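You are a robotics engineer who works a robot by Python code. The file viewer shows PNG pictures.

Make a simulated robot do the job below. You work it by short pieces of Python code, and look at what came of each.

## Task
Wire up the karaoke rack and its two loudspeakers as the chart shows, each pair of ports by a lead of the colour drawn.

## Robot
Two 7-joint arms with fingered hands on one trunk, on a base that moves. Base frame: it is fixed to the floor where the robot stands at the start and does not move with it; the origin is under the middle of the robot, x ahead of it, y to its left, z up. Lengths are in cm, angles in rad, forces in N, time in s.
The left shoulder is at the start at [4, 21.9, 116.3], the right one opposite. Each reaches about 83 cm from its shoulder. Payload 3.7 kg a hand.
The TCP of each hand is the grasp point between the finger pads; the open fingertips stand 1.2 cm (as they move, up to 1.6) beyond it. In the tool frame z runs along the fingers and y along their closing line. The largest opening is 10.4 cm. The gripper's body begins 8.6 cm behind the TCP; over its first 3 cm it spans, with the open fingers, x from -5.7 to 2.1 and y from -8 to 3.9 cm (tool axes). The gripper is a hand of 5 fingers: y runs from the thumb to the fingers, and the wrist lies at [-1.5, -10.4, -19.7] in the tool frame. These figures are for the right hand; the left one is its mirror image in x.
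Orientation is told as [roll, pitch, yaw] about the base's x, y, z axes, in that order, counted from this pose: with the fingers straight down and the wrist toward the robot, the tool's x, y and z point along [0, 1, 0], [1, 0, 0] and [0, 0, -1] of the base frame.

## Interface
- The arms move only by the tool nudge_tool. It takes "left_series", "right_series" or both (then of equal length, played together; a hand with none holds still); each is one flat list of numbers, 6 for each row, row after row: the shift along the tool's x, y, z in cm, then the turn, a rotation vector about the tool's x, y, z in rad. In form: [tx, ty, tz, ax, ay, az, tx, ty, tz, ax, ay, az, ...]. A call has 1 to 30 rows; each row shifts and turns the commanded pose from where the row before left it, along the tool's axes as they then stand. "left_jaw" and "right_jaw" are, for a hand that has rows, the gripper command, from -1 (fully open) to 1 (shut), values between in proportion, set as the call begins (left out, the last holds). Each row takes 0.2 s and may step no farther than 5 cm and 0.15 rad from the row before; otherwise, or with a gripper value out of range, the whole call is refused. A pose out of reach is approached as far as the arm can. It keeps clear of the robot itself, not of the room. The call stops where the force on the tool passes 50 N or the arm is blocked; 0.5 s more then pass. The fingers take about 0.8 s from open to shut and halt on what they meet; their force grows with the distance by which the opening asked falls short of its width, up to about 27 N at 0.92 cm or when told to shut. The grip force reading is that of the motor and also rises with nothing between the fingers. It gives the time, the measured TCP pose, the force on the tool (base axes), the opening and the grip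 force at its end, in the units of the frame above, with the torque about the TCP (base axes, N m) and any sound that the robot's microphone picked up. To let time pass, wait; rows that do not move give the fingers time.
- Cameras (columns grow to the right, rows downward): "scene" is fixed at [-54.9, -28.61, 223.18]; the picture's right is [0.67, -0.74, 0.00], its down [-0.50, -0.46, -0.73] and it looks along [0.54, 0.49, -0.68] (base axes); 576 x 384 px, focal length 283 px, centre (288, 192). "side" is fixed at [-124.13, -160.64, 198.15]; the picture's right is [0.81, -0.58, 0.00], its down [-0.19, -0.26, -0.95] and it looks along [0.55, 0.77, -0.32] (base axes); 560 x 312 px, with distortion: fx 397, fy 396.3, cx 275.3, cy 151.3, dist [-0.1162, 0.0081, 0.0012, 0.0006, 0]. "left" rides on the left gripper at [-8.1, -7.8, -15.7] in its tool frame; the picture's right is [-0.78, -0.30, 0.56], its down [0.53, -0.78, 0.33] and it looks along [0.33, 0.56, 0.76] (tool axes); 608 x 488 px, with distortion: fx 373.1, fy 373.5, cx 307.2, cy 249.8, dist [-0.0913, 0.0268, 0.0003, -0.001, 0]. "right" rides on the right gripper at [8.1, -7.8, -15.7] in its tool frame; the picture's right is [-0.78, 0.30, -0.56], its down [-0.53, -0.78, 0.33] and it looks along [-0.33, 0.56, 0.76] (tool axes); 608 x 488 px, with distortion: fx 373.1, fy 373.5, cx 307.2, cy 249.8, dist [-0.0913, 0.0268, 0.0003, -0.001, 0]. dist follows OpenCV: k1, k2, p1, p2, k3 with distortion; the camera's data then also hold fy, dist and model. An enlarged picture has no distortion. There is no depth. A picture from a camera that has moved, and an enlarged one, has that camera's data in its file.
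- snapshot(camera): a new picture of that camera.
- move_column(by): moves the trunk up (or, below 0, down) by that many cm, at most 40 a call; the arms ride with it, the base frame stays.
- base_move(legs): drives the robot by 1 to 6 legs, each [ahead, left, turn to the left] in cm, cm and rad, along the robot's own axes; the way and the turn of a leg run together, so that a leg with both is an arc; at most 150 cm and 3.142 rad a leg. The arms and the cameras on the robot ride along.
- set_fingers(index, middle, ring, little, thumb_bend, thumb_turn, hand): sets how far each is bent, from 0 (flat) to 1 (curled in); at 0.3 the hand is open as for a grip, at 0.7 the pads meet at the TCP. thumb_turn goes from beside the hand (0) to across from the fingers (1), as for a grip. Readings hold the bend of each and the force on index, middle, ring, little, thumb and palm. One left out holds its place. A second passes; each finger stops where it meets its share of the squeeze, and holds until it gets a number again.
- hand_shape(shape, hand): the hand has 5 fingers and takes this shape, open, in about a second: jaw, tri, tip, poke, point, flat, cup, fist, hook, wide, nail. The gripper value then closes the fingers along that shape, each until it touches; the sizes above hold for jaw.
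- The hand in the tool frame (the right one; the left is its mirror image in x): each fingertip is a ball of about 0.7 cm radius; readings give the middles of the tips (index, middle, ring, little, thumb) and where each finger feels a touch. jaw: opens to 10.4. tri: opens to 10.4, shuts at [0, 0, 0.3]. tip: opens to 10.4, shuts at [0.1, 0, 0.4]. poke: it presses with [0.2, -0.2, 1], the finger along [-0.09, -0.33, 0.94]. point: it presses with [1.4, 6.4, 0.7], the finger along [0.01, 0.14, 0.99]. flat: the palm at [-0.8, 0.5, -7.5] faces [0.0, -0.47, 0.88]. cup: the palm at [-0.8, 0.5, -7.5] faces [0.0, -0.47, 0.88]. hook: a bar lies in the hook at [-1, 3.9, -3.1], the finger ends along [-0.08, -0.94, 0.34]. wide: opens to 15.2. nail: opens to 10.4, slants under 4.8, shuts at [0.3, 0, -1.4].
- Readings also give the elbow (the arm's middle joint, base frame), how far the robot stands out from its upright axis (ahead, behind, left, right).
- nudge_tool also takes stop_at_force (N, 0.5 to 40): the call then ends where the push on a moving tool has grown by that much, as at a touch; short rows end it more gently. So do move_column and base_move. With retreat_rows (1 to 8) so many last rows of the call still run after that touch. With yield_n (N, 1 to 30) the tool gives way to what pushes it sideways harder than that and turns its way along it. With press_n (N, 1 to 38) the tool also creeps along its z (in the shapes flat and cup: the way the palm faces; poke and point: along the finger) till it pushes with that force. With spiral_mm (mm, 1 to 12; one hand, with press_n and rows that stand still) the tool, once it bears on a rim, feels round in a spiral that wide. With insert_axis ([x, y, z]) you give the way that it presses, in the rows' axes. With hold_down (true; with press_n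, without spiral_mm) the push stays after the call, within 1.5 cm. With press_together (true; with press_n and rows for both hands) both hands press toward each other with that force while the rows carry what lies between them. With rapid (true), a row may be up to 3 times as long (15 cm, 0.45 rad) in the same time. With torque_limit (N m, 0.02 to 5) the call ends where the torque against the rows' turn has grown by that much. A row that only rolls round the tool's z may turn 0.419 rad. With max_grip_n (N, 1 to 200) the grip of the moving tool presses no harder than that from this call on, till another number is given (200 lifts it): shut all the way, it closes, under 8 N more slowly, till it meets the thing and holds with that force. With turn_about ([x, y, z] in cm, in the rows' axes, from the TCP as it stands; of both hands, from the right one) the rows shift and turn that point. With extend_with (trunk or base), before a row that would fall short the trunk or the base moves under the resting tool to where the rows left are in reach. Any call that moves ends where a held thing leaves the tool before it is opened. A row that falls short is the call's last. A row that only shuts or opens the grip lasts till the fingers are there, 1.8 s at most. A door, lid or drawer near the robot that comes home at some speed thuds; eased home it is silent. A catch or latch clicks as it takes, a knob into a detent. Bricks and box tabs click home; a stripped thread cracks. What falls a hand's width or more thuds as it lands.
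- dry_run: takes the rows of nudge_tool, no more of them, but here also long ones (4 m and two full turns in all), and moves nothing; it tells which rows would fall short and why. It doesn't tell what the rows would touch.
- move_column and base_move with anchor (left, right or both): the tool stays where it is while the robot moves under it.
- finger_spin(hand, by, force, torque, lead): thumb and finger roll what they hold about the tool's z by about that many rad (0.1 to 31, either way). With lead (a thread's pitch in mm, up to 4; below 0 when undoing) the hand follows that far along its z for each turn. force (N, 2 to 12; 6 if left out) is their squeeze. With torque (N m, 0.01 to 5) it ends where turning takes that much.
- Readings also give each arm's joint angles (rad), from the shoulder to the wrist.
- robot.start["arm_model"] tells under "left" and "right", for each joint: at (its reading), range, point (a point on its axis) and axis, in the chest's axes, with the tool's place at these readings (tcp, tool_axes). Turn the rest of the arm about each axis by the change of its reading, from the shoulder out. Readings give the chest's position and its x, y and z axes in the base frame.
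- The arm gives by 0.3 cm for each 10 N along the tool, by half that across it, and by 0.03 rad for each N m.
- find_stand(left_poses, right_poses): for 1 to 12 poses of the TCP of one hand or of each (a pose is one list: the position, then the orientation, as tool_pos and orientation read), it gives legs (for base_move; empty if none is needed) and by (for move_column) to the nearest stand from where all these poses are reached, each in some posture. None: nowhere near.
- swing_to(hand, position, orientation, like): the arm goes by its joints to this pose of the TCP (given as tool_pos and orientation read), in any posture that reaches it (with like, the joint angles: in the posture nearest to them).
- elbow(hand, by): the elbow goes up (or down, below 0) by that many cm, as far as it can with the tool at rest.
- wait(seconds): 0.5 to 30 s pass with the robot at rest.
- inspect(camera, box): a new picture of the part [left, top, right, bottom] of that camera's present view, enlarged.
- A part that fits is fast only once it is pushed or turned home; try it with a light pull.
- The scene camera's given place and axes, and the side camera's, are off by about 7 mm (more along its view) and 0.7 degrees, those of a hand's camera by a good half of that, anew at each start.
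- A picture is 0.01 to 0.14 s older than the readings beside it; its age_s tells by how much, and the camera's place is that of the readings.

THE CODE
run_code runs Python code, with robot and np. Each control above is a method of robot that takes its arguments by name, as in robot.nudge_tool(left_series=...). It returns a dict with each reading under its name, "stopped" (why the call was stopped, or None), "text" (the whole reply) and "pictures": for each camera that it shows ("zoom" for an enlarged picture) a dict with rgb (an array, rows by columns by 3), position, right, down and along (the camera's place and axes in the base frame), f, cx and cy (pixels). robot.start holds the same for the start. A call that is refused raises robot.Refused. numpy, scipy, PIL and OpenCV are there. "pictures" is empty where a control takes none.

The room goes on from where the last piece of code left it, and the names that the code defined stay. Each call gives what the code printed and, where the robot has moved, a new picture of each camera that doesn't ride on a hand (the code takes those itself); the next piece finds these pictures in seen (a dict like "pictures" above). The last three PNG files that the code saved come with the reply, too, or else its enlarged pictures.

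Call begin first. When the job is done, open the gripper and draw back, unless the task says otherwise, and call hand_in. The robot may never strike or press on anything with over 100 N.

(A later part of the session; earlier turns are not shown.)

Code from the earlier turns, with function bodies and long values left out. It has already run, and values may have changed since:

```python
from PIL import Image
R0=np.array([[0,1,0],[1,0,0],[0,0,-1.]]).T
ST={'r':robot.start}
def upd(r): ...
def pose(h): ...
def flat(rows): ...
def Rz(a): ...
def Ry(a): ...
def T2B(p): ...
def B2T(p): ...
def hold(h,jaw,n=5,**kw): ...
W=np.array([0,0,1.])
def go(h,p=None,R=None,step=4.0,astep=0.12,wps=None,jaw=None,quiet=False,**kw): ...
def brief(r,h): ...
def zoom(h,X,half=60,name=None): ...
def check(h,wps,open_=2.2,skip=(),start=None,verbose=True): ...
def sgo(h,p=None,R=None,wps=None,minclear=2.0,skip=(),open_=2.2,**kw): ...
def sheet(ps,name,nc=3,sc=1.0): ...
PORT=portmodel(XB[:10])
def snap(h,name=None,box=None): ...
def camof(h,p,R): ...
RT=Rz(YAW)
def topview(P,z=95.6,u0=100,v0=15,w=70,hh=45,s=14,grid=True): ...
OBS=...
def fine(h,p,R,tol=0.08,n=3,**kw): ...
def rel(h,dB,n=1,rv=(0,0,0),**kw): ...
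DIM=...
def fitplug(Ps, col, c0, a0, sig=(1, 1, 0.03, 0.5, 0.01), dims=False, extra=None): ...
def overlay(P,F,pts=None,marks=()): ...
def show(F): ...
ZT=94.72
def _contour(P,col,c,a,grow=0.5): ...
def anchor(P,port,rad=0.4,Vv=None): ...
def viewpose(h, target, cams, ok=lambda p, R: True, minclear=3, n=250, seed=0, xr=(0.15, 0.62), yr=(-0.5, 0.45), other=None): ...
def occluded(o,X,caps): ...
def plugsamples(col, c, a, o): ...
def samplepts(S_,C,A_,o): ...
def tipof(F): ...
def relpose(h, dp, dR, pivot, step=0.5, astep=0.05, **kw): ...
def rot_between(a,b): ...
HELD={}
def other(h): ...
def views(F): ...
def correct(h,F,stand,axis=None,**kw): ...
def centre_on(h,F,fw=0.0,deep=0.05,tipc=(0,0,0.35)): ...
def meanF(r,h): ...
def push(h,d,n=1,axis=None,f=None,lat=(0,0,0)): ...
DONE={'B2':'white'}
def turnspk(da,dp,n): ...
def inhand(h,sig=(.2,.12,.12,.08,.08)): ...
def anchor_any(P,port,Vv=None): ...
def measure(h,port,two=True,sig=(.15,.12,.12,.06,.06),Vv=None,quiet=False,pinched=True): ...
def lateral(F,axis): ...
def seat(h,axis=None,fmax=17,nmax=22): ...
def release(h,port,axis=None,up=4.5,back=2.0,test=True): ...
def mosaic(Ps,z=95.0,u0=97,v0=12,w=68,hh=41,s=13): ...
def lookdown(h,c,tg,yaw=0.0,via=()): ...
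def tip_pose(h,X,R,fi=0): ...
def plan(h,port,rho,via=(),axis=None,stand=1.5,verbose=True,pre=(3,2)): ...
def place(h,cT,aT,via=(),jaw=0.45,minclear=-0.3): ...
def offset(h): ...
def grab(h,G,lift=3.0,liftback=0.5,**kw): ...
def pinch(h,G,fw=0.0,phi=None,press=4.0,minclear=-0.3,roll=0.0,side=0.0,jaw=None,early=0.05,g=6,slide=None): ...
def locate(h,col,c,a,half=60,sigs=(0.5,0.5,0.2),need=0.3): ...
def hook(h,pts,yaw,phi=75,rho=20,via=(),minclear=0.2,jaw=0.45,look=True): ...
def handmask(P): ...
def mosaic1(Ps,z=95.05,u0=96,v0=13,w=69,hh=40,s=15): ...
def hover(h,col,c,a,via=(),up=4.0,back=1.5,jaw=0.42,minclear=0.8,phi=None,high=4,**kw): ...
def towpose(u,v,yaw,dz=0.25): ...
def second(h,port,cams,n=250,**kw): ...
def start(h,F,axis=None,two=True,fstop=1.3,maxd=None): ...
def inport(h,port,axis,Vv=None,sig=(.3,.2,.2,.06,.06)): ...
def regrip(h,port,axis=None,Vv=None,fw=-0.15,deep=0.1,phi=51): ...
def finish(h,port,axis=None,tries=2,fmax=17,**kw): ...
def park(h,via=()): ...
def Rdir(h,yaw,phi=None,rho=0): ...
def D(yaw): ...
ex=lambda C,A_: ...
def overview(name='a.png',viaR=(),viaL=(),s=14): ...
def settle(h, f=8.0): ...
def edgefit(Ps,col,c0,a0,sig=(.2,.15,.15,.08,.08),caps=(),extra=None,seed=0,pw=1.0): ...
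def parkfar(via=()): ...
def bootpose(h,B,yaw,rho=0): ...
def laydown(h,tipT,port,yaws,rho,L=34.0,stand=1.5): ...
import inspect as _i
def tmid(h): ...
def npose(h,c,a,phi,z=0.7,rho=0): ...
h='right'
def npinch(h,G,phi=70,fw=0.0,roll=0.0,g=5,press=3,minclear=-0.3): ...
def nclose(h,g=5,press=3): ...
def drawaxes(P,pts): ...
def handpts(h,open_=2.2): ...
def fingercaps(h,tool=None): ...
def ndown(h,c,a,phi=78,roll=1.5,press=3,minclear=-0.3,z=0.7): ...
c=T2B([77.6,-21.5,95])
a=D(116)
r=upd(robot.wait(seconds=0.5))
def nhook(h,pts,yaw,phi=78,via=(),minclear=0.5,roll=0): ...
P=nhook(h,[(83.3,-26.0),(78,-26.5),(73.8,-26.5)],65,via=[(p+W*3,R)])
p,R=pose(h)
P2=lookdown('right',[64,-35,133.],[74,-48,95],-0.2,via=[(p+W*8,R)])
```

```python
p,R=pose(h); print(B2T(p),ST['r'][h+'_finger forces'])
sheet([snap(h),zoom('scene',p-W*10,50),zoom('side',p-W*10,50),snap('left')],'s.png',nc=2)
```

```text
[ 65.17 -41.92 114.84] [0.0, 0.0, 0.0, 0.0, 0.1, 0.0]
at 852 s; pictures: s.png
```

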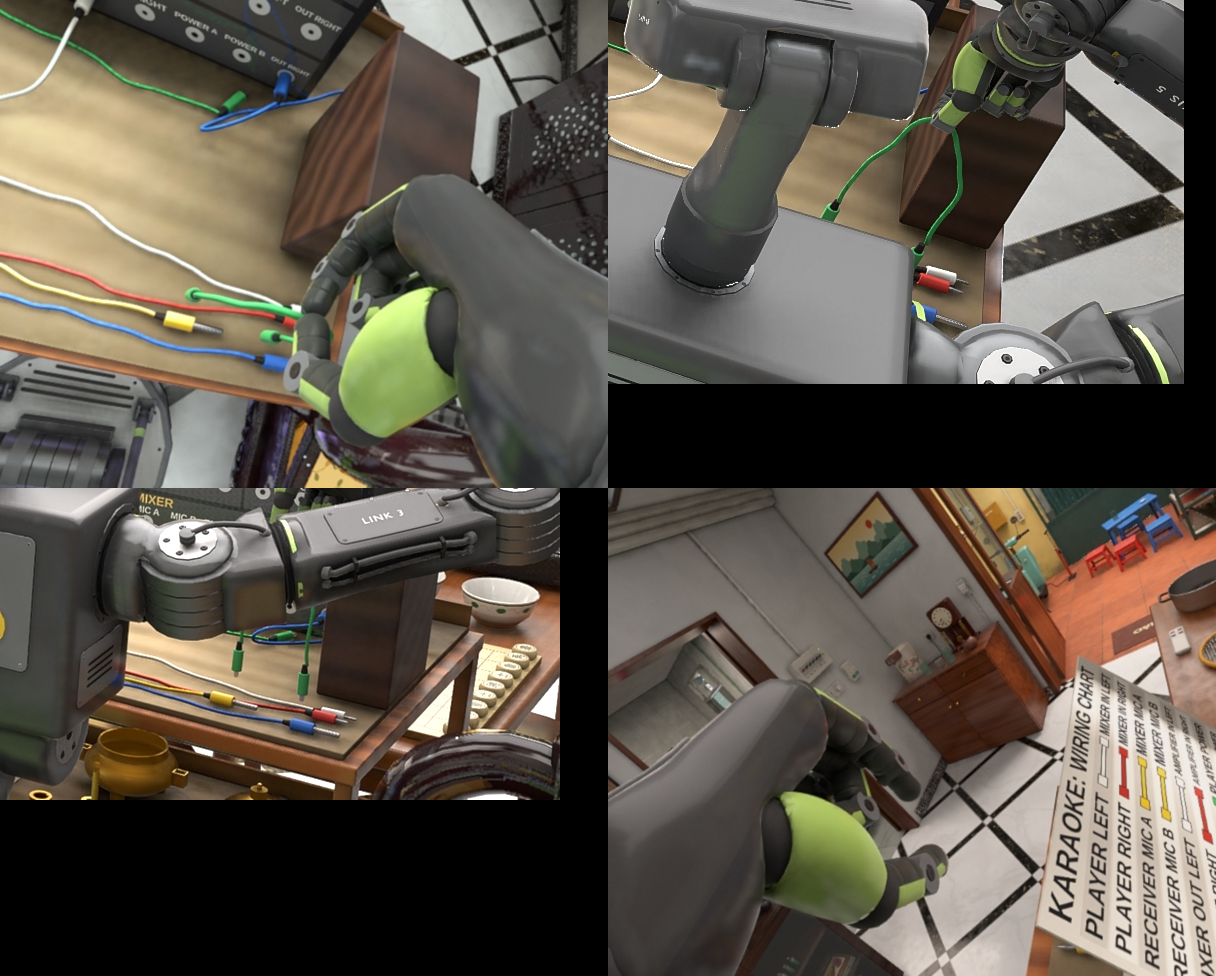

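```python
def tipsat(h,X,yaw,phi=78,rho=0):
    R=Rdir(h,yaw,np.radians(phi),rho); return T2B(X)-R@tmid(h),R
p,R=pose(h); print(B2T(p+R@tmid(h)))
wps=[tipsat(h,[68,-36,117],95),tipsat(h,[81.5,-27.5,116],100)]
check(h,wps); sgo(h,wps=wps,step=1.5,quiet=True); upd(robot.wait(seconds=2))
sheet([snap(h),zoom('side',T2B([80,-27,100]),40)],'s.png',nc=2)
```

```text
[ 65.29 -41.73 116.22]
check right clear (3.6, 'rack', 'hand', 5) margin 0.34 err 0.00 q [ 1.83  0.54 -1.58  1.56 -1.75  1.15 -2.13]
at 861 s; pictures: scene, side, s.png
```

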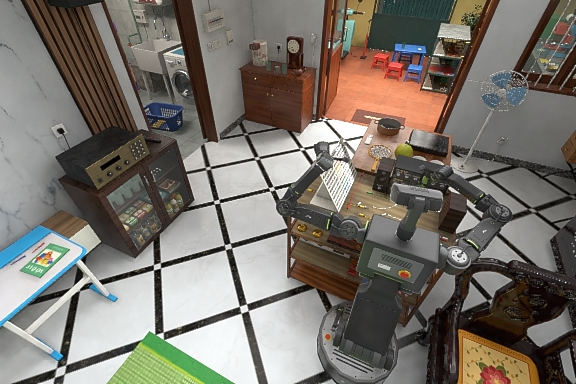

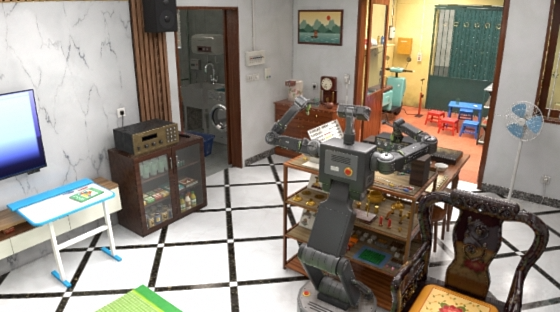

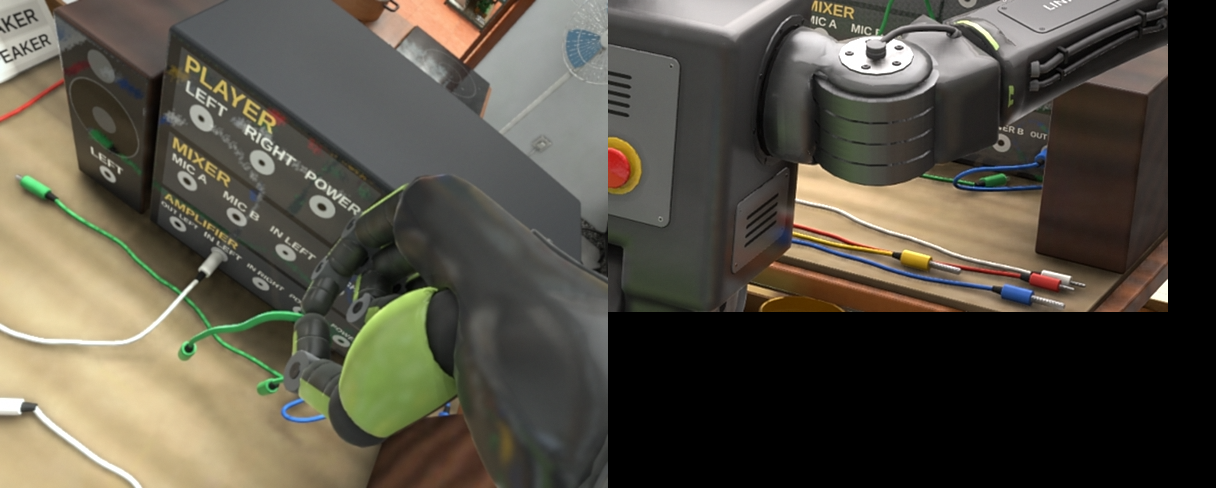

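```python
T0=np.array([82.0,-27.0]); dh=np.array([-0.80,-0.60]); wps=[]
for t in np.linspace(0.12,1,8):
    th=np.pi/2*(1-t)+0.06*t; L=19-1.5*t
    wps.append(tipsat(h,np.r_[T0+dh*L*np.cos(th),ZT+0.3+L*np.sin(th)],100+5*t))
print([B2T(w[0]).round(1) for w in wps])
check(h,wps,skip=('tips','table')); sgo(h,wps=wps,step=1.2,minclear=1.0,skip=('tips','table'),quiet=True); upd(robot.wait(seconds=0.5))
P=snap(h); r=hold(h,0.5,n=4,max_grip_n=200); r=rel(h,W*4,3); upd(robot.wait(seconds=0.5)); P1=snap(h)
sheet([P,P1],'s.png',nc=2)
```

```text
[array([ 79.6, -29. , 112.2]), array([ 76.9, -31.1, 111. ]), array([ 74.5, -32.9, 109.3]), array([ 72.4, -34.5, 107. ]), array([ 70.6, -35.8, 104.3]), array([ 69.4, -36.7, 101.3]), array([ 68.6, -37.3,  98. ]), array([ 68.4, -37.5,  94.7])]
check right clear (0.8, 'spkR', 'hand', 39) margin 0.32 err 0.00 q [ 1.31  1.06 -1.58  2.17 -2.28  0.93 -2.  ]
Traceback (most recent call last):
  File "code144", line 7, in <module>
    check(h,wps,skip=('tips','table')); sgo(h,wps=wps,step=1.2,minclear=1.0,skip=('tips','table'),quiet=True); upd(robot.wait(seconds=0.5))
                                        ~~~^^^^^^^^^^^^^^^^^^^^^^^^^^^^^^^^^^^^^^^^^^^^^^^^^^^^^^^^^^^^^^^^^^
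  File "code32", line 50, in sgo
    if c['clear'][0]<minclear or c['err']>0.5: raise RuntimeError('unsafe path %s %s margin %.2f err %.2f q %s'%(h,c['clear'],c['margin'],c['err'],c['end'][2]))
                                               ^^^^^^^^^^^^^^^^^^^^^^^^^^^^^^^^^^^^^^^^^^^^^^^^^^^^^^^^^^^^^^^^^^^^^^^^^^^^^^^^^^^^^^^^^^^^^^^^^^^^^^^^^^^^^^^^^
RuntimeError: unsafe path right (0.8, 'spkR', 'hand', 39) margin 0.32 err 0.00 q [ 1.31  1.06 -1.58  2.17 -2.28  0.93 -2.  ]
at 861 s; pictures: none, as the robot has not moved
```

```python
dh=np.array([-0.87,-0.49]); wps=[]
for t in np.linspace(0.12,1,8):
    th=np.pi/2*(1-t)+0.07*t; L=19-2.0*t
    wps.append(tipsat(h,np.r_[T0+dh*L*np.cos(th),ZT+0.3+L*np.sin(th)],100-5*t,phi=82))
check(h,wps,skip=('tips','table')); sgo(h,wps=wps,step=1.2,minclear=1.0,skip=('tips','table'),quiet=True); upd(robot.wait(seconds=0.5))
P=snap(h); r=hold(h,0.5,n=4,max_grip_n=200); r=rel(h,W*4,3); upd(robot.wait(seconds=0.5)); P1=snap(h)
sheet([P,P1],'s.png',nc=2)
```

```text
check right clear (3.4, 'spkR', 'hand', 39) margin 0.25 err 0.00 q [ 1.38  0.92 -1.66  2.25 -2.44  1.19 -1.66]
at 874 s; pictures: scene, side, s.png
```

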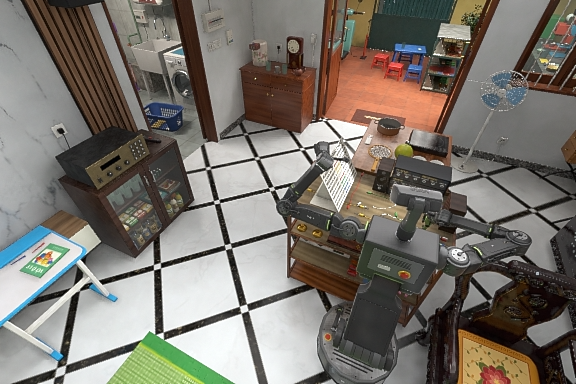

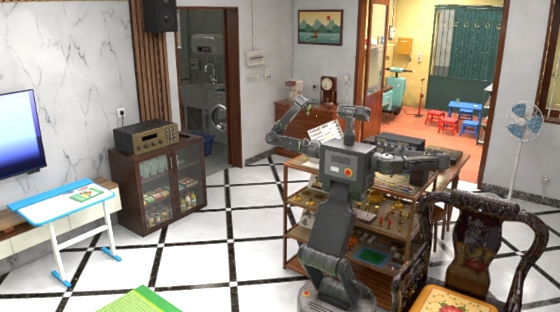

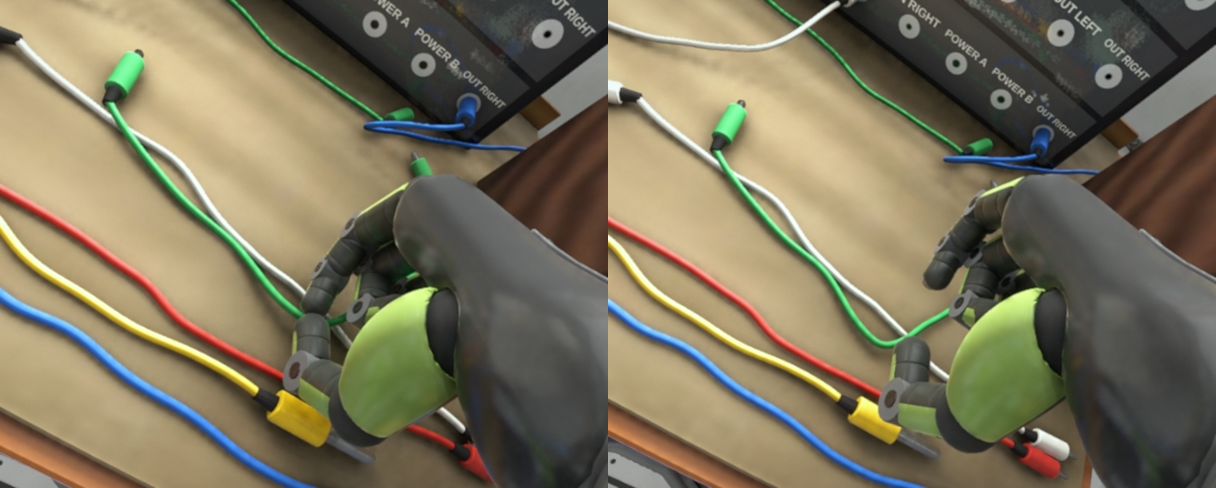

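```python
def tv(h='right',name='s.png'):
    p,R=pose(h); via=[(p+W*max(0,108-p[2]),R)]
    P=lookdown('right',[64,-35,133.],[74,-46,95],-0.2,via=via)
    Image.fromarray(topview(P,z=95.1,u0=93,v0=-10,w=42,hh=35,s=18)).save(name); return P
P=tv()
```

```text
at 876 s; pictures: scene, side, s.png
```

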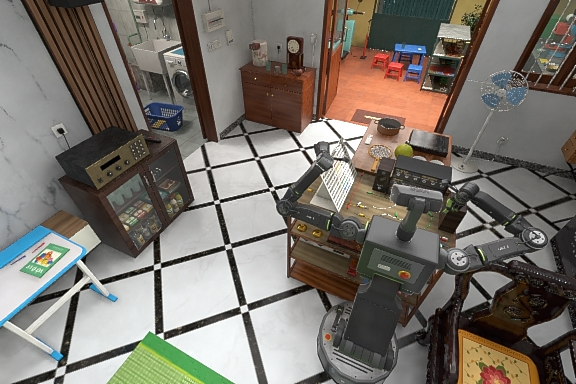

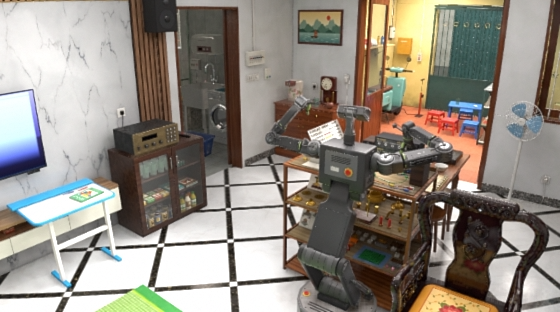

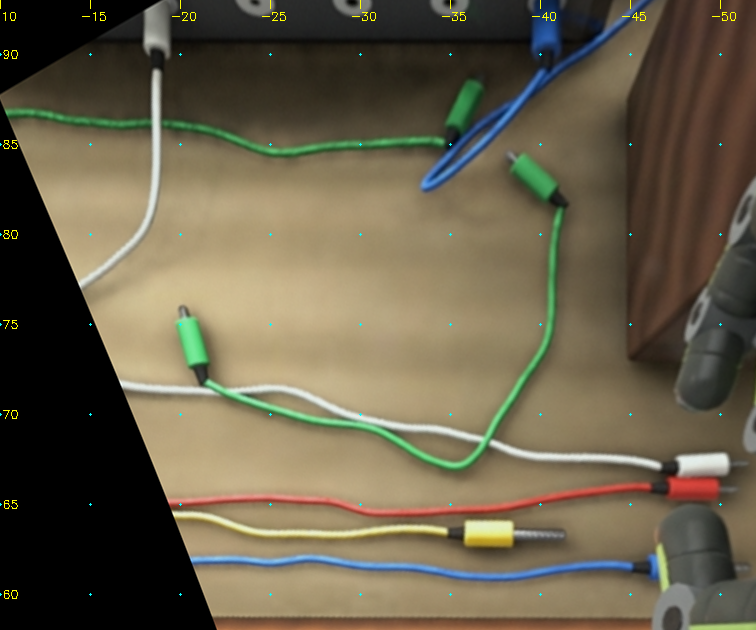

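```python
def addobs():
    for k,col in DONE.items():
        if k=='SR': continue
        X=B2T(PORT[k]); r_=DIM[col]['r']; OBS['p'+k]=([X[0]-3.0,X[1]-r_,X[2]-r_],[X[0],X[1]+r_,X[2]+r_])
addobs()
def nhover(h,col,c,yaw,phi=70,via=(),up=3.5,high=5,minclear=0.8,jaw=0.5,**kw):
    c=T2B([c[0],c[1],ZT+DIM[col]['r']]); a=D(yaw); aa=a if phi>0 else -a; pg,Rg=npose(h,c,aa,abs(phi)); ph=pg+W*up-aa*0.9-Rg[:,1]*0.33*up
    if ST['r'][h+'_shape']!='nail': upd(robot.hand_shape(shape='nail',hand=h))
    sgo(h,wps=list(via)+([(ph+W*high,Rg)] if high else [])+[(ph,Rg)],minclear=minclear,skip=('tips',),jaw=jaw,max_grip_n=200,quiet=True); upd(robot.wait(seconds=0.5))
    return locate(h,col,c,a,half=62 if DIM[col]['pl']<2 else 70,**kw)
def npinch(h,G,phi=70,fw=0.0,roll=1.5,press=3,minclear=-0.3,side=0.0,jaw=None):
    col=G['col']; a=G['a'].copy(); a[2]=0; a/=np.linalg.norm(a); s=1 if h=='right' else -1; aa=a if phi>0 else -a
    pg,Rg=npose(h,G['c']+a*fw,aa,abs(phi),rho=-s*roll); pg=pg+Rg[:,1]*side
    sgo(h,pg+W*1.5,Rg,minclear=minclear,skip=('tips','table'),quiet=True,step=1.5,jaw=jaw); upd(robot.wait(seconds=0.6))
    Z=zoom(h,G['c']+a*0.5,66); G2=edgefit([Z],col,G['c'],G['a'],sig=(.12,.12,.03,.04,.03),caps=fingercaps(h,Z['tool']))
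    p,R=Z['tool']; d=G2['c']+a*fw+R[:,1]*side-(p+R@tmid(h)); d[2]=0
    rows=[list(R.T@(d-W*0.4))+[0,0,0]]+[list(R.T@(-W*0.25))+[0,0,0]]*7
    r=upd(robot.nudge_tool(**{h+'_series':flat(rows)},stop_at_force=press)); r=upd(robot.wait(seconds=0.5))
    p,R=pose(h); tp=np.array(r[h+'_fingertips'])@R.T+p; zz=tp[[0,4],2]-ZT
    print('  down: tips z-ZT',zz.round(2),'F',B2T(meanF(r,h)).round(1),r[h+'_finger forces'])
    HELD[h]=(col,R.T@(G2['c']-p),R.T@G2['a'])
    if zz.mean()>0.72: raise RuntimeError('touched early')
    return a,G2
def phiof(h): at=HELD[h][2]; return float(np.degrees(np.arctan2(abs(at[0]),at[2])))
def ngrab(h,G,g=5,g2=8,lift=2.0,**kw):
    a,G2=npinch(h,G,**kw); nclose(h,g=g); r=rel(h,W*lift,int(lift/0.8)+1)
    if r['stopped']: print(r['stopped'])
    r=hold(h,1,n=2,max_grip_n=g2); upd(robot.wait(seconds=0.5)); F=inhand(h); print('  offset down/ahead %.2f %.2f'%offset(h),'phi %.1f'%phiof(h)); return F
p,R=pose(h)
G=nhover(h,'green',(74,-20.7),18,phi=57,via=[(T2B([68,-28,112]),R)])
F=ngrab(h,G,phi=57,fw=-0.3,g2=7)
sheet([overlay(G['Z'],G),overlay(F['Z'],F)],'s.png',nc=2)
for rho in (-10,0,10,20): wps,c=plan(h,'B5',rho)
```

```text
green c [ 73.77 -20.84  95.2 ] yaw 15.7 pitch -1.0 r 0.600 L 2.610 [(0.4, 99)]
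  down: tips z-ZT [0.85 0.87] F [0.  0.2 1.5] [0.1, 0.1, 0.0, 0.0, 0.0, 0.0]
Traceback (most recent call last):
  File "code147", line 32, in <module>
    F=ngrab(h,G,phi=57,fw=-0.3,g2=7)
  File "code147", line 27, in ngrab
    a,G2=npinch(h,G,**kw); nclose(h,g=g); r=rel(h,W*lift,int(lift/0.8)+1)
         ~~~~~~^^^^^^^^^^
  File "code147", line 23, in npinch
    if zz.mean()>0.72: raise RuntimeError('touched early')
                       ^^^^^^^^^^^^^^^^^^^^^^^^^^^^^^^^^^^
RuntimeError: touched early
at 885 s; pictures: scene, side, 1156_zoom.png, 1159_zoom.png
```

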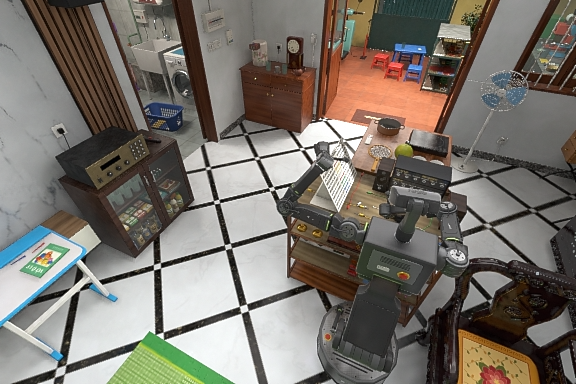

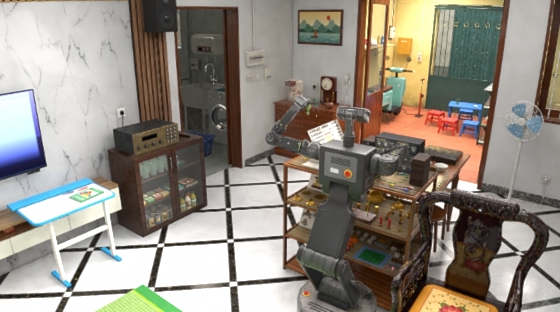

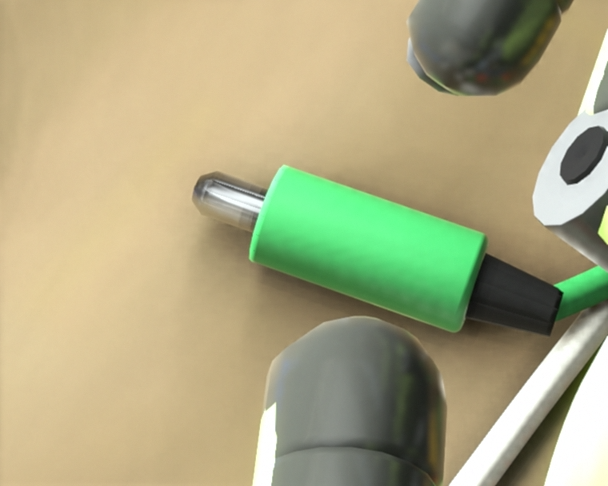

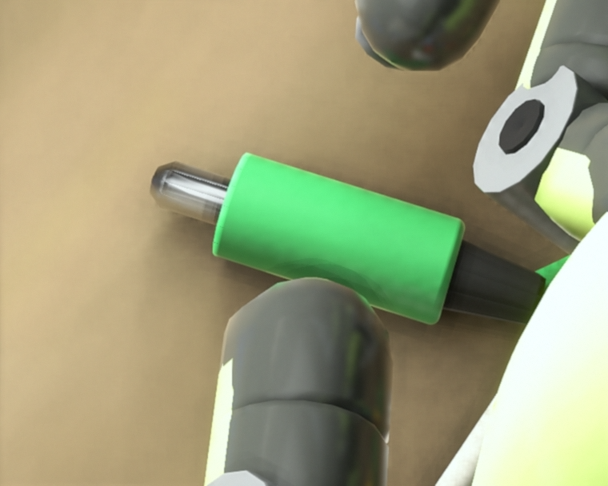

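```python
def tz(h):
    r=ST['r']; p,R=pose(h); tp=np.array(r[h+'_fingertips'])@R.T+p; print('  tips z-ZT',(tp[[0,4],2]-ZT).round(2),'F',B2T(meanF(r,h)).round(1),r[h+'_finger forces'],r.get(h+'_touch'))
for k in range(2):
    r=rel(h,-W*0.15); upd(robot.wait(seconds=0.5)); tz(h)
sheet([zoom(h,G['c'],110),snap(h)],'s.png',nc=2)
```

```text
tips z-ZT [0.54 0.61] F [ 0.4 -1.   3.3] [0.1, 0.3, 0.0, 0.1, 0.0, 0.0] None
  tips z-ZT [0.52 0.59] F [-0.2 -1.   4.1] [0.1, 0.1, 0.0, 0.1, 0.1, 0.0] None
at 887 s; pictures: scene, side, s.png
```

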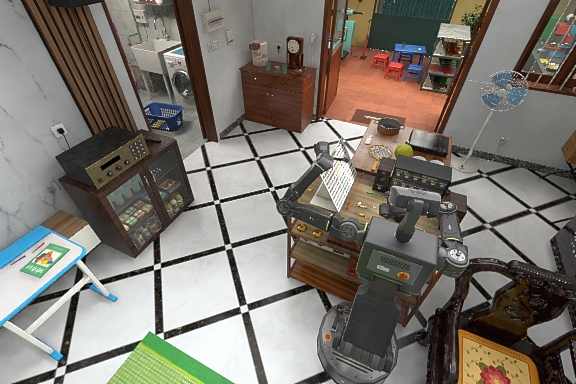

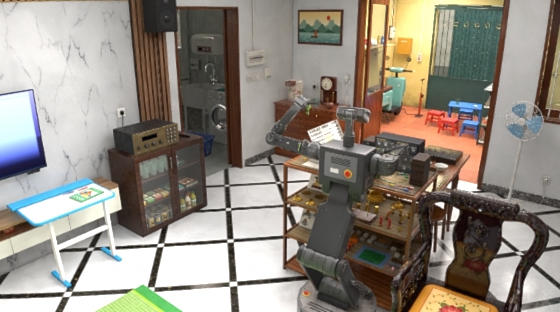

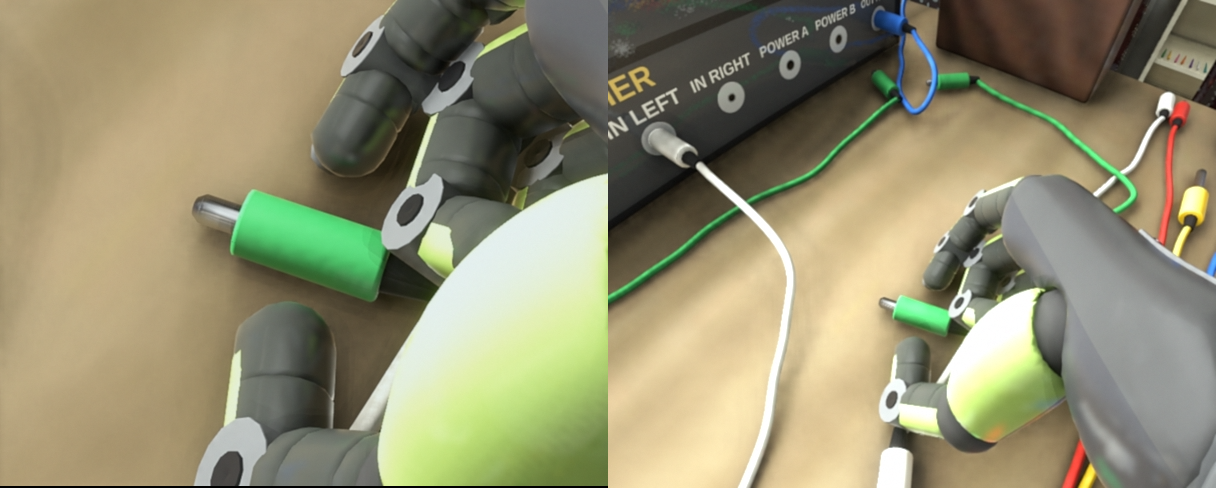

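```python
def npinch(h,G,phi=70,fw=0.0,roll=1.5,press=3,minclear=-0.3,side=0.0,jaw=None,zmax=0.72):
    col=G['col']; a=G['a'].copy(); a[2]=0; a/=np.linalg.norm(a); s=1 if h=='right' else -1; aa=a if phi>0 else -a
    pg,Rg=npose(h,G['c']+a*fw,aa,abs(phi),rho=-s*roll); pg=pg+Rg[:,1]*side
    sgo(h,pg+W*1.5,Rg,minclear=minclear,skip=('tips','table'),quiet=True,step=1.5,jaw=jaw); upd(robot.wait(seconds=0.6))
    Z=zoom(h,G['c']+a*0.5,66); G2=edgefit([Z],col,G['c'],G['a'],sig=(.12,.12,.03,.04,.03),caps=fingercaps(h,Z['tool']))
    p,R=Z['tool']; d=G2['c']+a*fw+R[:,1]*side-(p+R@tmid(h)); d[2]=0
    rows=[list(R.T@(d-W*0.4))+[0,0,0]]+[list(R.T@(-W*0.25))+[0,0,0]]*6
    r=upd(robot.nudge_tool(**{h+'_series':flat(rows)},stop_at_force=press)); r=upd(robot.wait(seconds=0.5))
    for k in range(4):
        if meanF(r,h)[2]>2.2: break
        r=rel(h,-W*0.13); r=upd(robot.wait(seconds=0.5))
    p,R=pose(h); tp=np.array(r[h+'_fingertips'])@R.T+p; zz=tp[[0,4],2]-ZT; tz(h)
    HELD[h]=(col,R.T@(G2['c']-p),R.T@G2['a'])
    if zz.mean()>zmax: raise RuntimeError('touched early')
    return a,G2
def nlift(h,g=5,g2=8,lift=2.0):
    nclose(h,g=g); r=rel(h,W*lift,int(lift/0.8)+1)
    if r['stopped']: print(r['stopped'])
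    r=hold(h,1,n=2,max_grip_n=g2); upd(robot.wait(seconds=0.5)); F=inhand(h); print('  offset down/ahead %.2f %.2f'%offset(h),'phi %.1f'%phiof(h)); return F
def ngrab(h,G,g=5,g2=8,lift=2.0,**kw):
    npinch(h,G,**kw); return nlift(h,g,g2,lift)
p,R=pose(h); HELD[h]=('green',R.T@(G['c']+W*0.1-p),R.T@G['a'])
F=nlift(h,g2=7)
sheet([overlay(F['Z'],F),snap(h)],'s.png',nc=2)
for rho in (-10,0,10,20): wps,c=plan(h,'B5',rho)
```

```text
closed  [5.5, 0.0, 0.0, 0.0, 6.9, 0.1] 0.44 [0.78 0.85]
  held 5.5 5.5 ct [ 0.2  -0.16 -0.96] at [ 0.82 -0.03  0.57] [(0.44, 78)] tips [0.37, 0.84, -1.23] [0.29, -1.33, -1.58]
  offset down/ahead 0.44 0.14 phi 55.6
check right clear (0.8, 'rack', 'cam', 50) margin 0.28 err 0.00 q [ 1.62  0.02 -2.11  1.06 -2.11  1.65 -0.25]
check right clear (0.7, 'pB6', 'hand', 4) margin 0.31 err 0.00 q [ 1.65  0.11 -2.05  1.15 -2.07  1.57 -0.19]
check right clear (-0.1, 'pB6', 'hand', 4) margin 0.33 err 0.00 q [ 1.65  0.21 -1.98  1.23 -2.04  1.48 -0.16]
check right clear (-0.7, 'pB6', 'hand', 4) margin 0.35 err 0.00 q [ 1.64  0.31 -1.9   1.29 -2.02  1.38 -0.14]
at 891 s; pictures: scene, side, s.png
```

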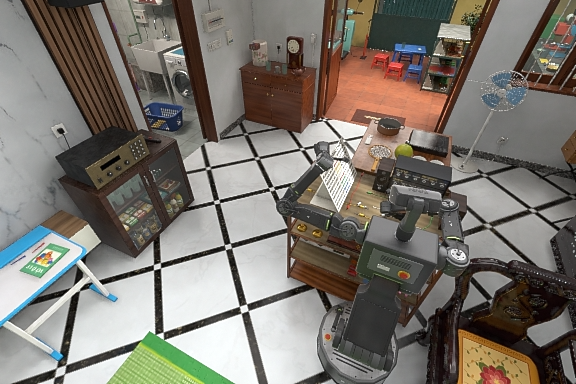

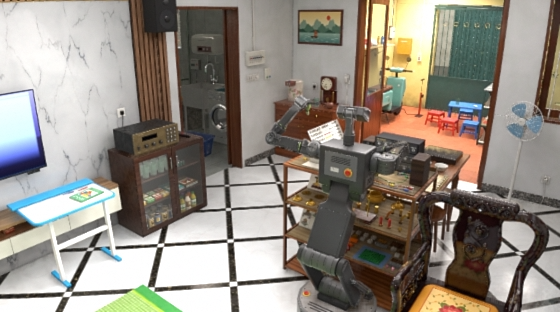

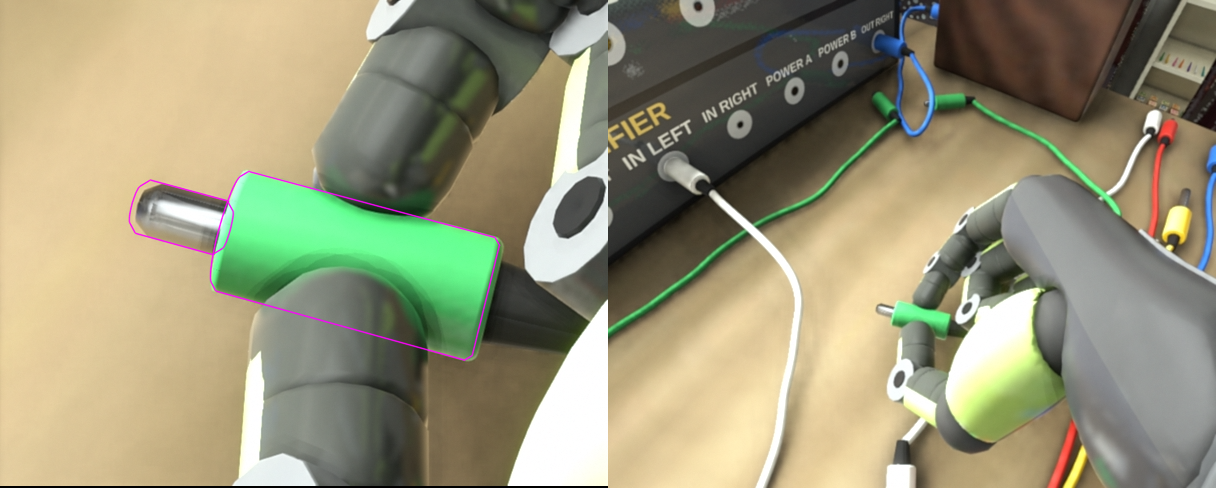

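```python
def leftview(X,cams,via=(),n=300,h='left'):
    o=viewpose(h,X,cams,n=n,minclear=3.0)
    for x in o[:10]:
        c=check(h,list(via)+[(x[1],x[2])],verbose=False)
        if c['clear'][0]>2.5 and c['err']<0.3 and c['margin']>0.12:
            go(h,wps=list(via)+[(x[1],x[2])],quiet=True); upd(robot.wait(seconds=0.5)); print('  cam',B2T(camof(h,*pose(h))[0])); return True
    print('  no view',len(o)); return False
LV=(T2B([60,8,130]),RT@Rz(0.2)@Ry(-0.3)@R0)
p,R=pose(h); X=p+R@HELD[h][1]
leftview(X,[[72,6,114],[68,6,116],[76,4,116]],via=[LV])
ZL=zoom('left',X,55); ZR=zoom('right',X+R@HELD[h][2]*0.3,62); p,R=ZR['tool']
F2=edgefit([ZR,ZL],'green',p+R@HELD[h][1],R@HELD[h][2],sig=(.2,.2,.2,.06,.06),caps=fingercaps(h,(p,R)))
print(R.T@(F2['c']-p),R.T@F2['a'],F2['inl'],tmid(h))
sheet([overlay(ZR,F2),overlay(ZL,F2)],'s.png',nc=2)
```

```text
cam [ 71.39   6.53 116.22]
[ 0.18 -0.13 -0.91] [ 0.83 -0.03  0.56] [(0.42, 79), (0.39, 67)] [ 0.33 -0.25 -1.41]
at 896 s; pictures: scene, side, s.png
```

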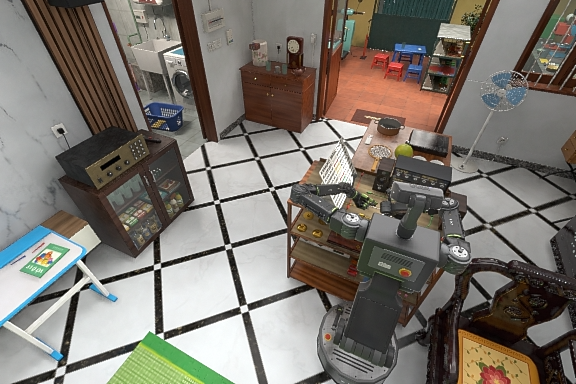

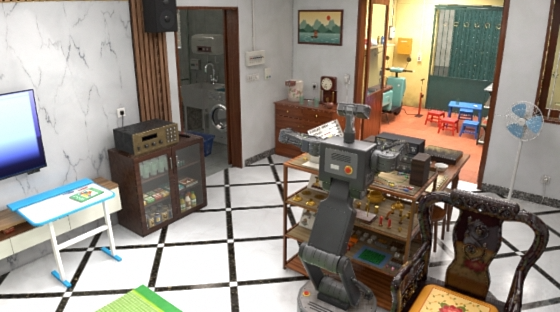

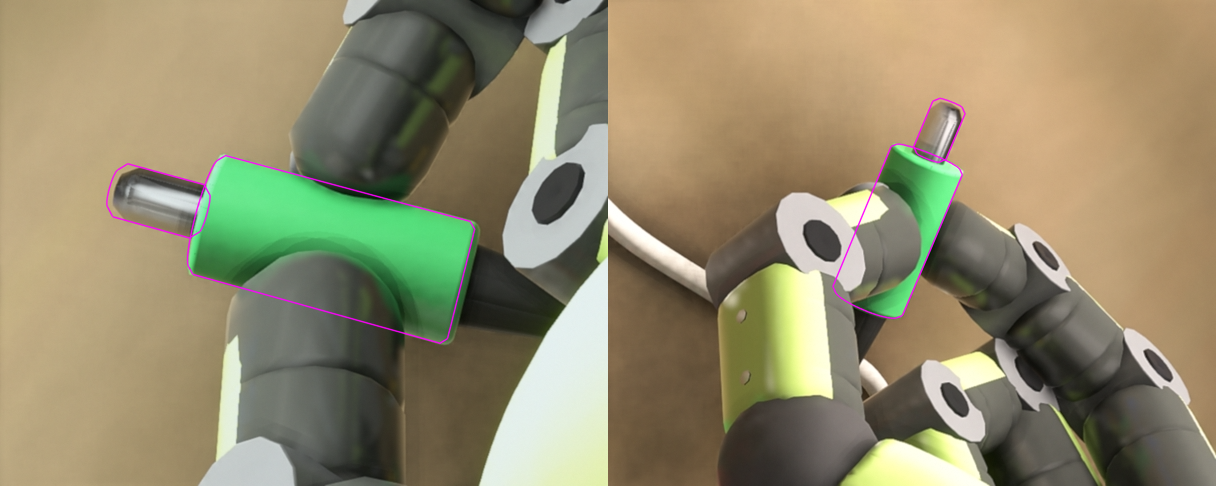

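```python
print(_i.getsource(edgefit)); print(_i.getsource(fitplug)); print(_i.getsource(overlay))
Z=G['Z']
Fd=fitplug([Z],'green',G['c']+W*0.1,G['a'],sig=(1,1,0.01,0.5,0.01),dims=True); show(Fd); print({k:Fd[k] for k in Fd if k not in ('Z','Ps')})
```

```text
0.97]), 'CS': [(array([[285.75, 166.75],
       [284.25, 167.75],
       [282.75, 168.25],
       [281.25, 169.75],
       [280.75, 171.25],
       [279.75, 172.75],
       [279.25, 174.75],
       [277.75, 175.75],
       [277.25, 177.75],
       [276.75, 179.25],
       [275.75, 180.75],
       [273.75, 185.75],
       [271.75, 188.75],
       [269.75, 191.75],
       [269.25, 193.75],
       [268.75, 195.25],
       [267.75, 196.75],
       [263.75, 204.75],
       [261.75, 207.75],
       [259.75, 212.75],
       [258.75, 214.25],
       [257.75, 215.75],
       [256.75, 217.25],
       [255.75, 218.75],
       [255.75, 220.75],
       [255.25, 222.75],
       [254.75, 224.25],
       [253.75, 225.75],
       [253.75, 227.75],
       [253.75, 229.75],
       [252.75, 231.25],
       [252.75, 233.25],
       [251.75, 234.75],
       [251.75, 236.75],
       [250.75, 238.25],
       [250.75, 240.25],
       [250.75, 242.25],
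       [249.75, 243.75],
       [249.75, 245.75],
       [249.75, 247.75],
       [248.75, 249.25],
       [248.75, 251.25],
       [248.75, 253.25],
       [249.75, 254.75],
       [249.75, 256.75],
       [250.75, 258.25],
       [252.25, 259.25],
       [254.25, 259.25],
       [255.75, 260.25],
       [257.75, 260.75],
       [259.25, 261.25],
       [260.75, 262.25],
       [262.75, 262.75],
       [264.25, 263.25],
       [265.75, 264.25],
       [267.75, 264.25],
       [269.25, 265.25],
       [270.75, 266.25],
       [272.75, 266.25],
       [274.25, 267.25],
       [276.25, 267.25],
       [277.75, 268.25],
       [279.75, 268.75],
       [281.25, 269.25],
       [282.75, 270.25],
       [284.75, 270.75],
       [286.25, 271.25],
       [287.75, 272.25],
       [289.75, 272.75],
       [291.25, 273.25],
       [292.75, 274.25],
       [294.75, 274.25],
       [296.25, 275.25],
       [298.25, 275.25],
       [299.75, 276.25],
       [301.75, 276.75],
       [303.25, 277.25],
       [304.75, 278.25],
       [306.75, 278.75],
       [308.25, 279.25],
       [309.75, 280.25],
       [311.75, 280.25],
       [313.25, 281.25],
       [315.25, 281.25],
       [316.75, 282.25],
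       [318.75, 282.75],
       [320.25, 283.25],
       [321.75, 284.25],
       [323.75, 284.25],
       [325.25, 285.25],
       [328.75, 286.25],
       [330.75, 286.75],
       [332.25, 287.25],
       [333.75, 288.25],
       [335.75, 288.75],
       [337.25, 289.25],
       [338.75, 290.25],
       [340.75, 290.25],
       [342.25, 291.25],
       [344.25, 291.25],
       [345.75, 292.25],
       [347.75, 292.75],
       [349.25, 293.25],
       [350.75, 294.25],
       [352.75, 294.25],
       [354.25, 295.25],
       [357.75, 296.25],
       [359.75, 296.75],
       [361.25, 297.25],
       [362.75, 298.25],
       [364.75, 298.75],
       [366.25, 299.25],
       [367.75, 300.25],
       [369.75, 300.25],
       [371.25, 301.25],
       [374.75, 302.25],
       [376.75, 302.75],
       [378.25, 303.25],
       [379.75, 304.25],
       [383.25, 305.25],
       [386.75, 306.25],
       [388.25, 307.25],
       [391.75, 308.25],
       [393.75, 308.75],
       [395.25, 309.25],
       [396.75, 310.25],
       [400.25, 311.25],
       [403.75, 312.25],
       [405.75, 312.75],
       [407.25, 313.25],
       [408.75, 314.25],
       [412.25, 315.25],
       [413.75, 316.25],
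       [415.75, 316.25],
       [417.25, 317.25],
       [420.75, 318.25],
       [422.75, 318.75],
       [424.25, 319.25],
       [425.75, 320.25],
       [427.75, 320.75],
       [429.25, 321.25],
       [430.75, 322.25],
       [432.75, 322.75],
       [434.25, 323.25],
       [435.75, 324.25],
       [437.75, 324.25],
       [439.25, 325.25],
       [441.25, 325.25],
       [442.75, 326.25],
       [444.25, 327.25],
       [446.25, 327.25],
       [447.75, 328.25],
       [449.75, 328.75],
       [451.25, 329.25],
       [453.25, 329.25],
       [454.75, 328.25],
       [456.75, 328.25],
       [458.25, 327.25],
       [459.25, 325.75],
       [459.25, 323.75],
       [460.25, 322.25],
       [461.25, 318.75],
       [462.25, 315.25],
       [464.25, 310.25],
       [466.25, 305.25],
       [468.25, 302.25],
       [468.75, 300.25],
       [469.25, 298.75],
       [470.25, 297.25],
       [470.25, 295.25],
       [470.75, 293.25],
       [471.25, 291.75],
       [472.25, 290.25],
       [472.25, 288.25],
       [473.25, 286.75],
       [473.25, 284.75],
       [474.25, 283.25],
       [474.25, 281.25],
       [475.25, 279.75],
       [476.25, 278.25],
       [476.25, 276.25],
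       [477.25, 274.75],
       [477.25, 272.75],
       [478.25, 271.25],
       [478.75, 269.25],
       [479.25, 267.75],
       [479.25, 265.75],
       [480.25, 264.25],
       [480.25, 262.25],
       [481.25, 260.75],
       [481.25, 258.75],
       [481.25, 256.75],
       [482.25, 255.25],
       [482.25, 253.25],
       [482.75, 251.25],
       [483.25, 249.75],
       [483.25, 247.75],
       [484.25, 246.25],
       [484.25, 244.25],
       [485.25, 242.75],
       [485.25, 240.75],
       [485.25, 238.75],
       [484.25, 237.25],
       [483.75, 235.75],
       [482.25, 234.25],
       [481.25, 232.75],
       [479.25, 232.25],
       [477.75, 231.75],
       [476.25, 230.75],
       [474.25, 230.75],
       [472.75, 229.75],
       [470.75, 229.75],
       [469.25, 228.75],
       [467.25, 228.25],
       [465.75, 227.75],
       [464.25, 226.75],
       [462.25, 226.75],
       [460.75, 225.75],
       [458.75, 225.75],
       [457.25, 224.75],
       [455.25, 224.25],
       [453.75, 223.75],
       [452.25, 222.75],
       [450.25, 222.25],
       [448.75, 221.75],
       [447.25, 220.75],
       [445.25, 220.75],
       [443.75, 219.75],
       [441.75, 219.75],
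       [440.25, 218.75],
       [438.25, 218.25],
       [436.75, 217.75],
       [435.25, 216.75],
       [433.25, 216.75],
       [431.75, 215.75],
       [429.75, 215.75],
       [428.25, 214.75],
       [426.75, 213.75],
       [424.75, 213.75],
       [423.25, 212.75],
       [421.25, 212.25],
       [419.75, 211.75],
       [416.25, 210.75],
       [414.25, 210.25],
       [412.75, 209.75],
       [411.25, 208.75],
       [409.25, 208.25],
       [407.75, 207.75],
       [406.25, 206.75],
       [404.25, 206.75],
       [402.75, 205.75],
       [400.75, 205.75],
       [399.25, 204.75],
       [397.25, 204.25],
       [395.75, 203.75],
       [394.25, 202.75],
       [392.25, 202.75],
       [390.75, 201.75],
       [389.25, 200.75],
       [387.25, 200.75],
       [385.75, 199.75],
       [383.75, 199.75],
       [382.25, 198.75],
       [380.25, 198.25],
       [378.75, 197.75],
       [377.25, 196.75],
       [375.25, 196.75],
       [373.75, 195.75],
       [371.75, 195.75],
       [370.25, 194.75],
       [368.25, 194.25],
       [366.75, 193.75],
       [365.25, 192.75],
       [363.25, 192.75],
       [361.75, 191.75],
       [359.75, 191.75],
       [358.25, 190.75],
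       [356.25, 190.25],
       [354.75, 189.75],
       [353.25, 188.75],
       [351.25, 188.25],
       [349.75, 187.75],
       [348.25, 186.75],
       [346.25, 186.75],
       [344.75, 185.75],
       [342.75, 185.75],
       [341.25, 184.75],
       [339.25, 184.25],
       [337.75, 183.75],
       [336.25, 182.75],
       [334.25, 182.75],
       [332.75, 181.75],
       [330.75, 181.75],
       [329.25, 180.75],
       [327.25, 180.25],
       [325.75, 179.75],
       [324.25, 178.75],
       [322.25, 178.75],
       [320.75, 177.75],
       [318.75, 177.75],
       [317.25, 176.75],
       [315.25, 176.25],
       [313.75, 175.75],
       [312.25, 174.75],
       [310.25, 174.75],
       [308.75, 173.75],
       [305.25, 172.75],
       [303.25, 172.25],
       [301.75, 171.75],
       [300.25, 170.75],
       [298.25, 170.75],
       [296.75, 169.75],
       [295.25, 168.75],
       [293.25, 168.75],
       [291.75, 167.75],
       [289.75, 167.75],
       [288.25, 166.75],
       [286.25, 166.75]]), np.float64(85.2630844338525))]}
at 896 s; pictures: none, as the robot has not moved
```

```python
show(Fd); print({k:Fd[k] for k in Fd if k not in ('Z','Ps','CS')})
```

```text
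green c [ 73.76 -20.81  95.3 ] yaw 15.8 pitch -1.0 r 0.577 L 2.562 [0.97]
{'c': array([76.62,  1.83, 95.3 ]), 'a': array([ 0.84,  0.54, -0.02]), 'r': np.float64(0.5772560170193556), 'L': np.float64(2.5616417499814195), 'col': 'green', 'inl': array([0.97])}
at 896 s; pictures: none, as the robot has not moved
```

```python
DIM['green'].update(r=0.577,L=2.6)
for pl in (0.8,0.85,0.9,0.95):
    DIM['green']['pl']=pl
    Gt=edgefit([G['Z']],'green',Fd['c'],Fd['a'],sig=(.1,.1,.03,.03,.02),caps=fingercaps(h,G['Z']['tool']))
    F2=edgefit([ZR],'green',p+R@np.array([.34,-.28,-1.22]),R@HELD[h][2],sig=(.2,.15,.15,.06,.06),caps=fingercaps(h,(p,R)))
    print(pl,B2T(Gt['c']),Gt['inl'],'|',R.T@(F2['c']-p),R.T@F2['a'],F2['inl'])
DIM['green']['pl']=0.87
Gt=edgefit([G['Z']],'green',Fd['c'],Fd['a'],sig=(.1,.1,.03,.03,.02),caps=fingercaps(h,G['Z']['tool']))
F2=edgefit([ZR],'green',p+R@np.array([.34,-.28,-1.22]),R@HELD[h][2],sig=(.2,.15,.15,.06,.06),caps=fingercaps(h,(p,R)))
sheet([overlay(G['Z'],Gt),overlay(ZR,F2)],'s.png',nc=2)
```

```text
0.8 [ 73.79 -20.81  95.26] [(0.37, 81)] | [ 0.34 -0.28 -1.22] [ 0.84 -0.05  0.54] [(0.4, 82)]
0.85 [ 73.78 -20.8   95.29] [(0.37, 83)] | [ 0.34 -0.3  -1.28] [ 0.81 -0.03  0.58] [(0.4, 80)]
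0.9 [ 73.79 -20.82  95.25] [(0.38, 81)] | [ 0.35 -0.3  -1.25] [ 0.84 -0.05  0.54] [(0.4, 84)]
0.95 [ 73.75 -20.81  95.29] [(0.37, 81)] | [ 0.32 -0.28 -1.25] [ 0.81 -0.02  0.59] [(0.41, 80)]
at 896 s; pictures: s.png
```

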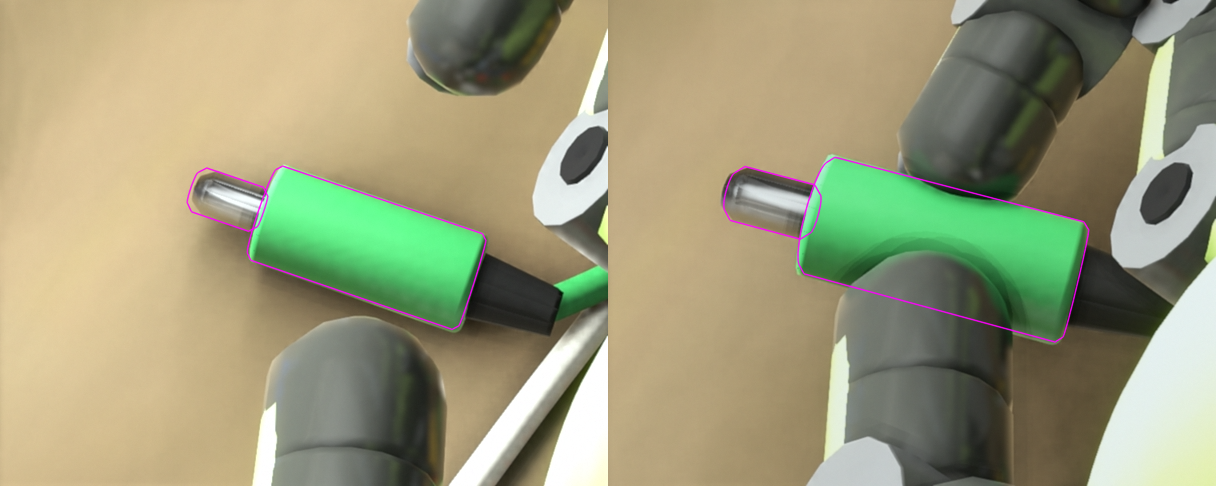

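```python
DIM['green']['pl']=0.9
HELD[h]=('green',R.T@(F2['c']-p),R.T@F2['a'])
wps,c=plan(h,'B5',-2,via=[(p+W*5,R)])
sgo(h,wps=wps,minclear=0.5,skip=('tips',),open_=1.3,step=1.5,astep=0.07,quiet=True); upd(robot.wait(seconds=0.5))
second(h,'B5',[[70,-2,116],[66,-4,118]])
F=measure(h,'B5'); print(ST['r'][h+'_finger forces']); sheet(views(F),'s.png',nc=2)
```

```text
check right clear (0.5, 'pB6', 'hand', 4) margin 0.29 err 0.00 q [ 1.61  0.09 -2.07  1.14 -2.13  1.57 -0.15]
  second cam [ 73.09  -4.42 115.24]
  tip-port [-1.58  0.06  0.13] yaw 0.5 pitch 4.1 [(0.41, 83), (0.23, 20)] ['B5', 'B5'] ct [ 0.39 -0.28 -1.23] at [ 0.85 -0.03  0.53]
[5.2, 0.0, 0.0, 0.0, 5.3, 0.0]
at 903 s; pictures: scene, side, s.png
```

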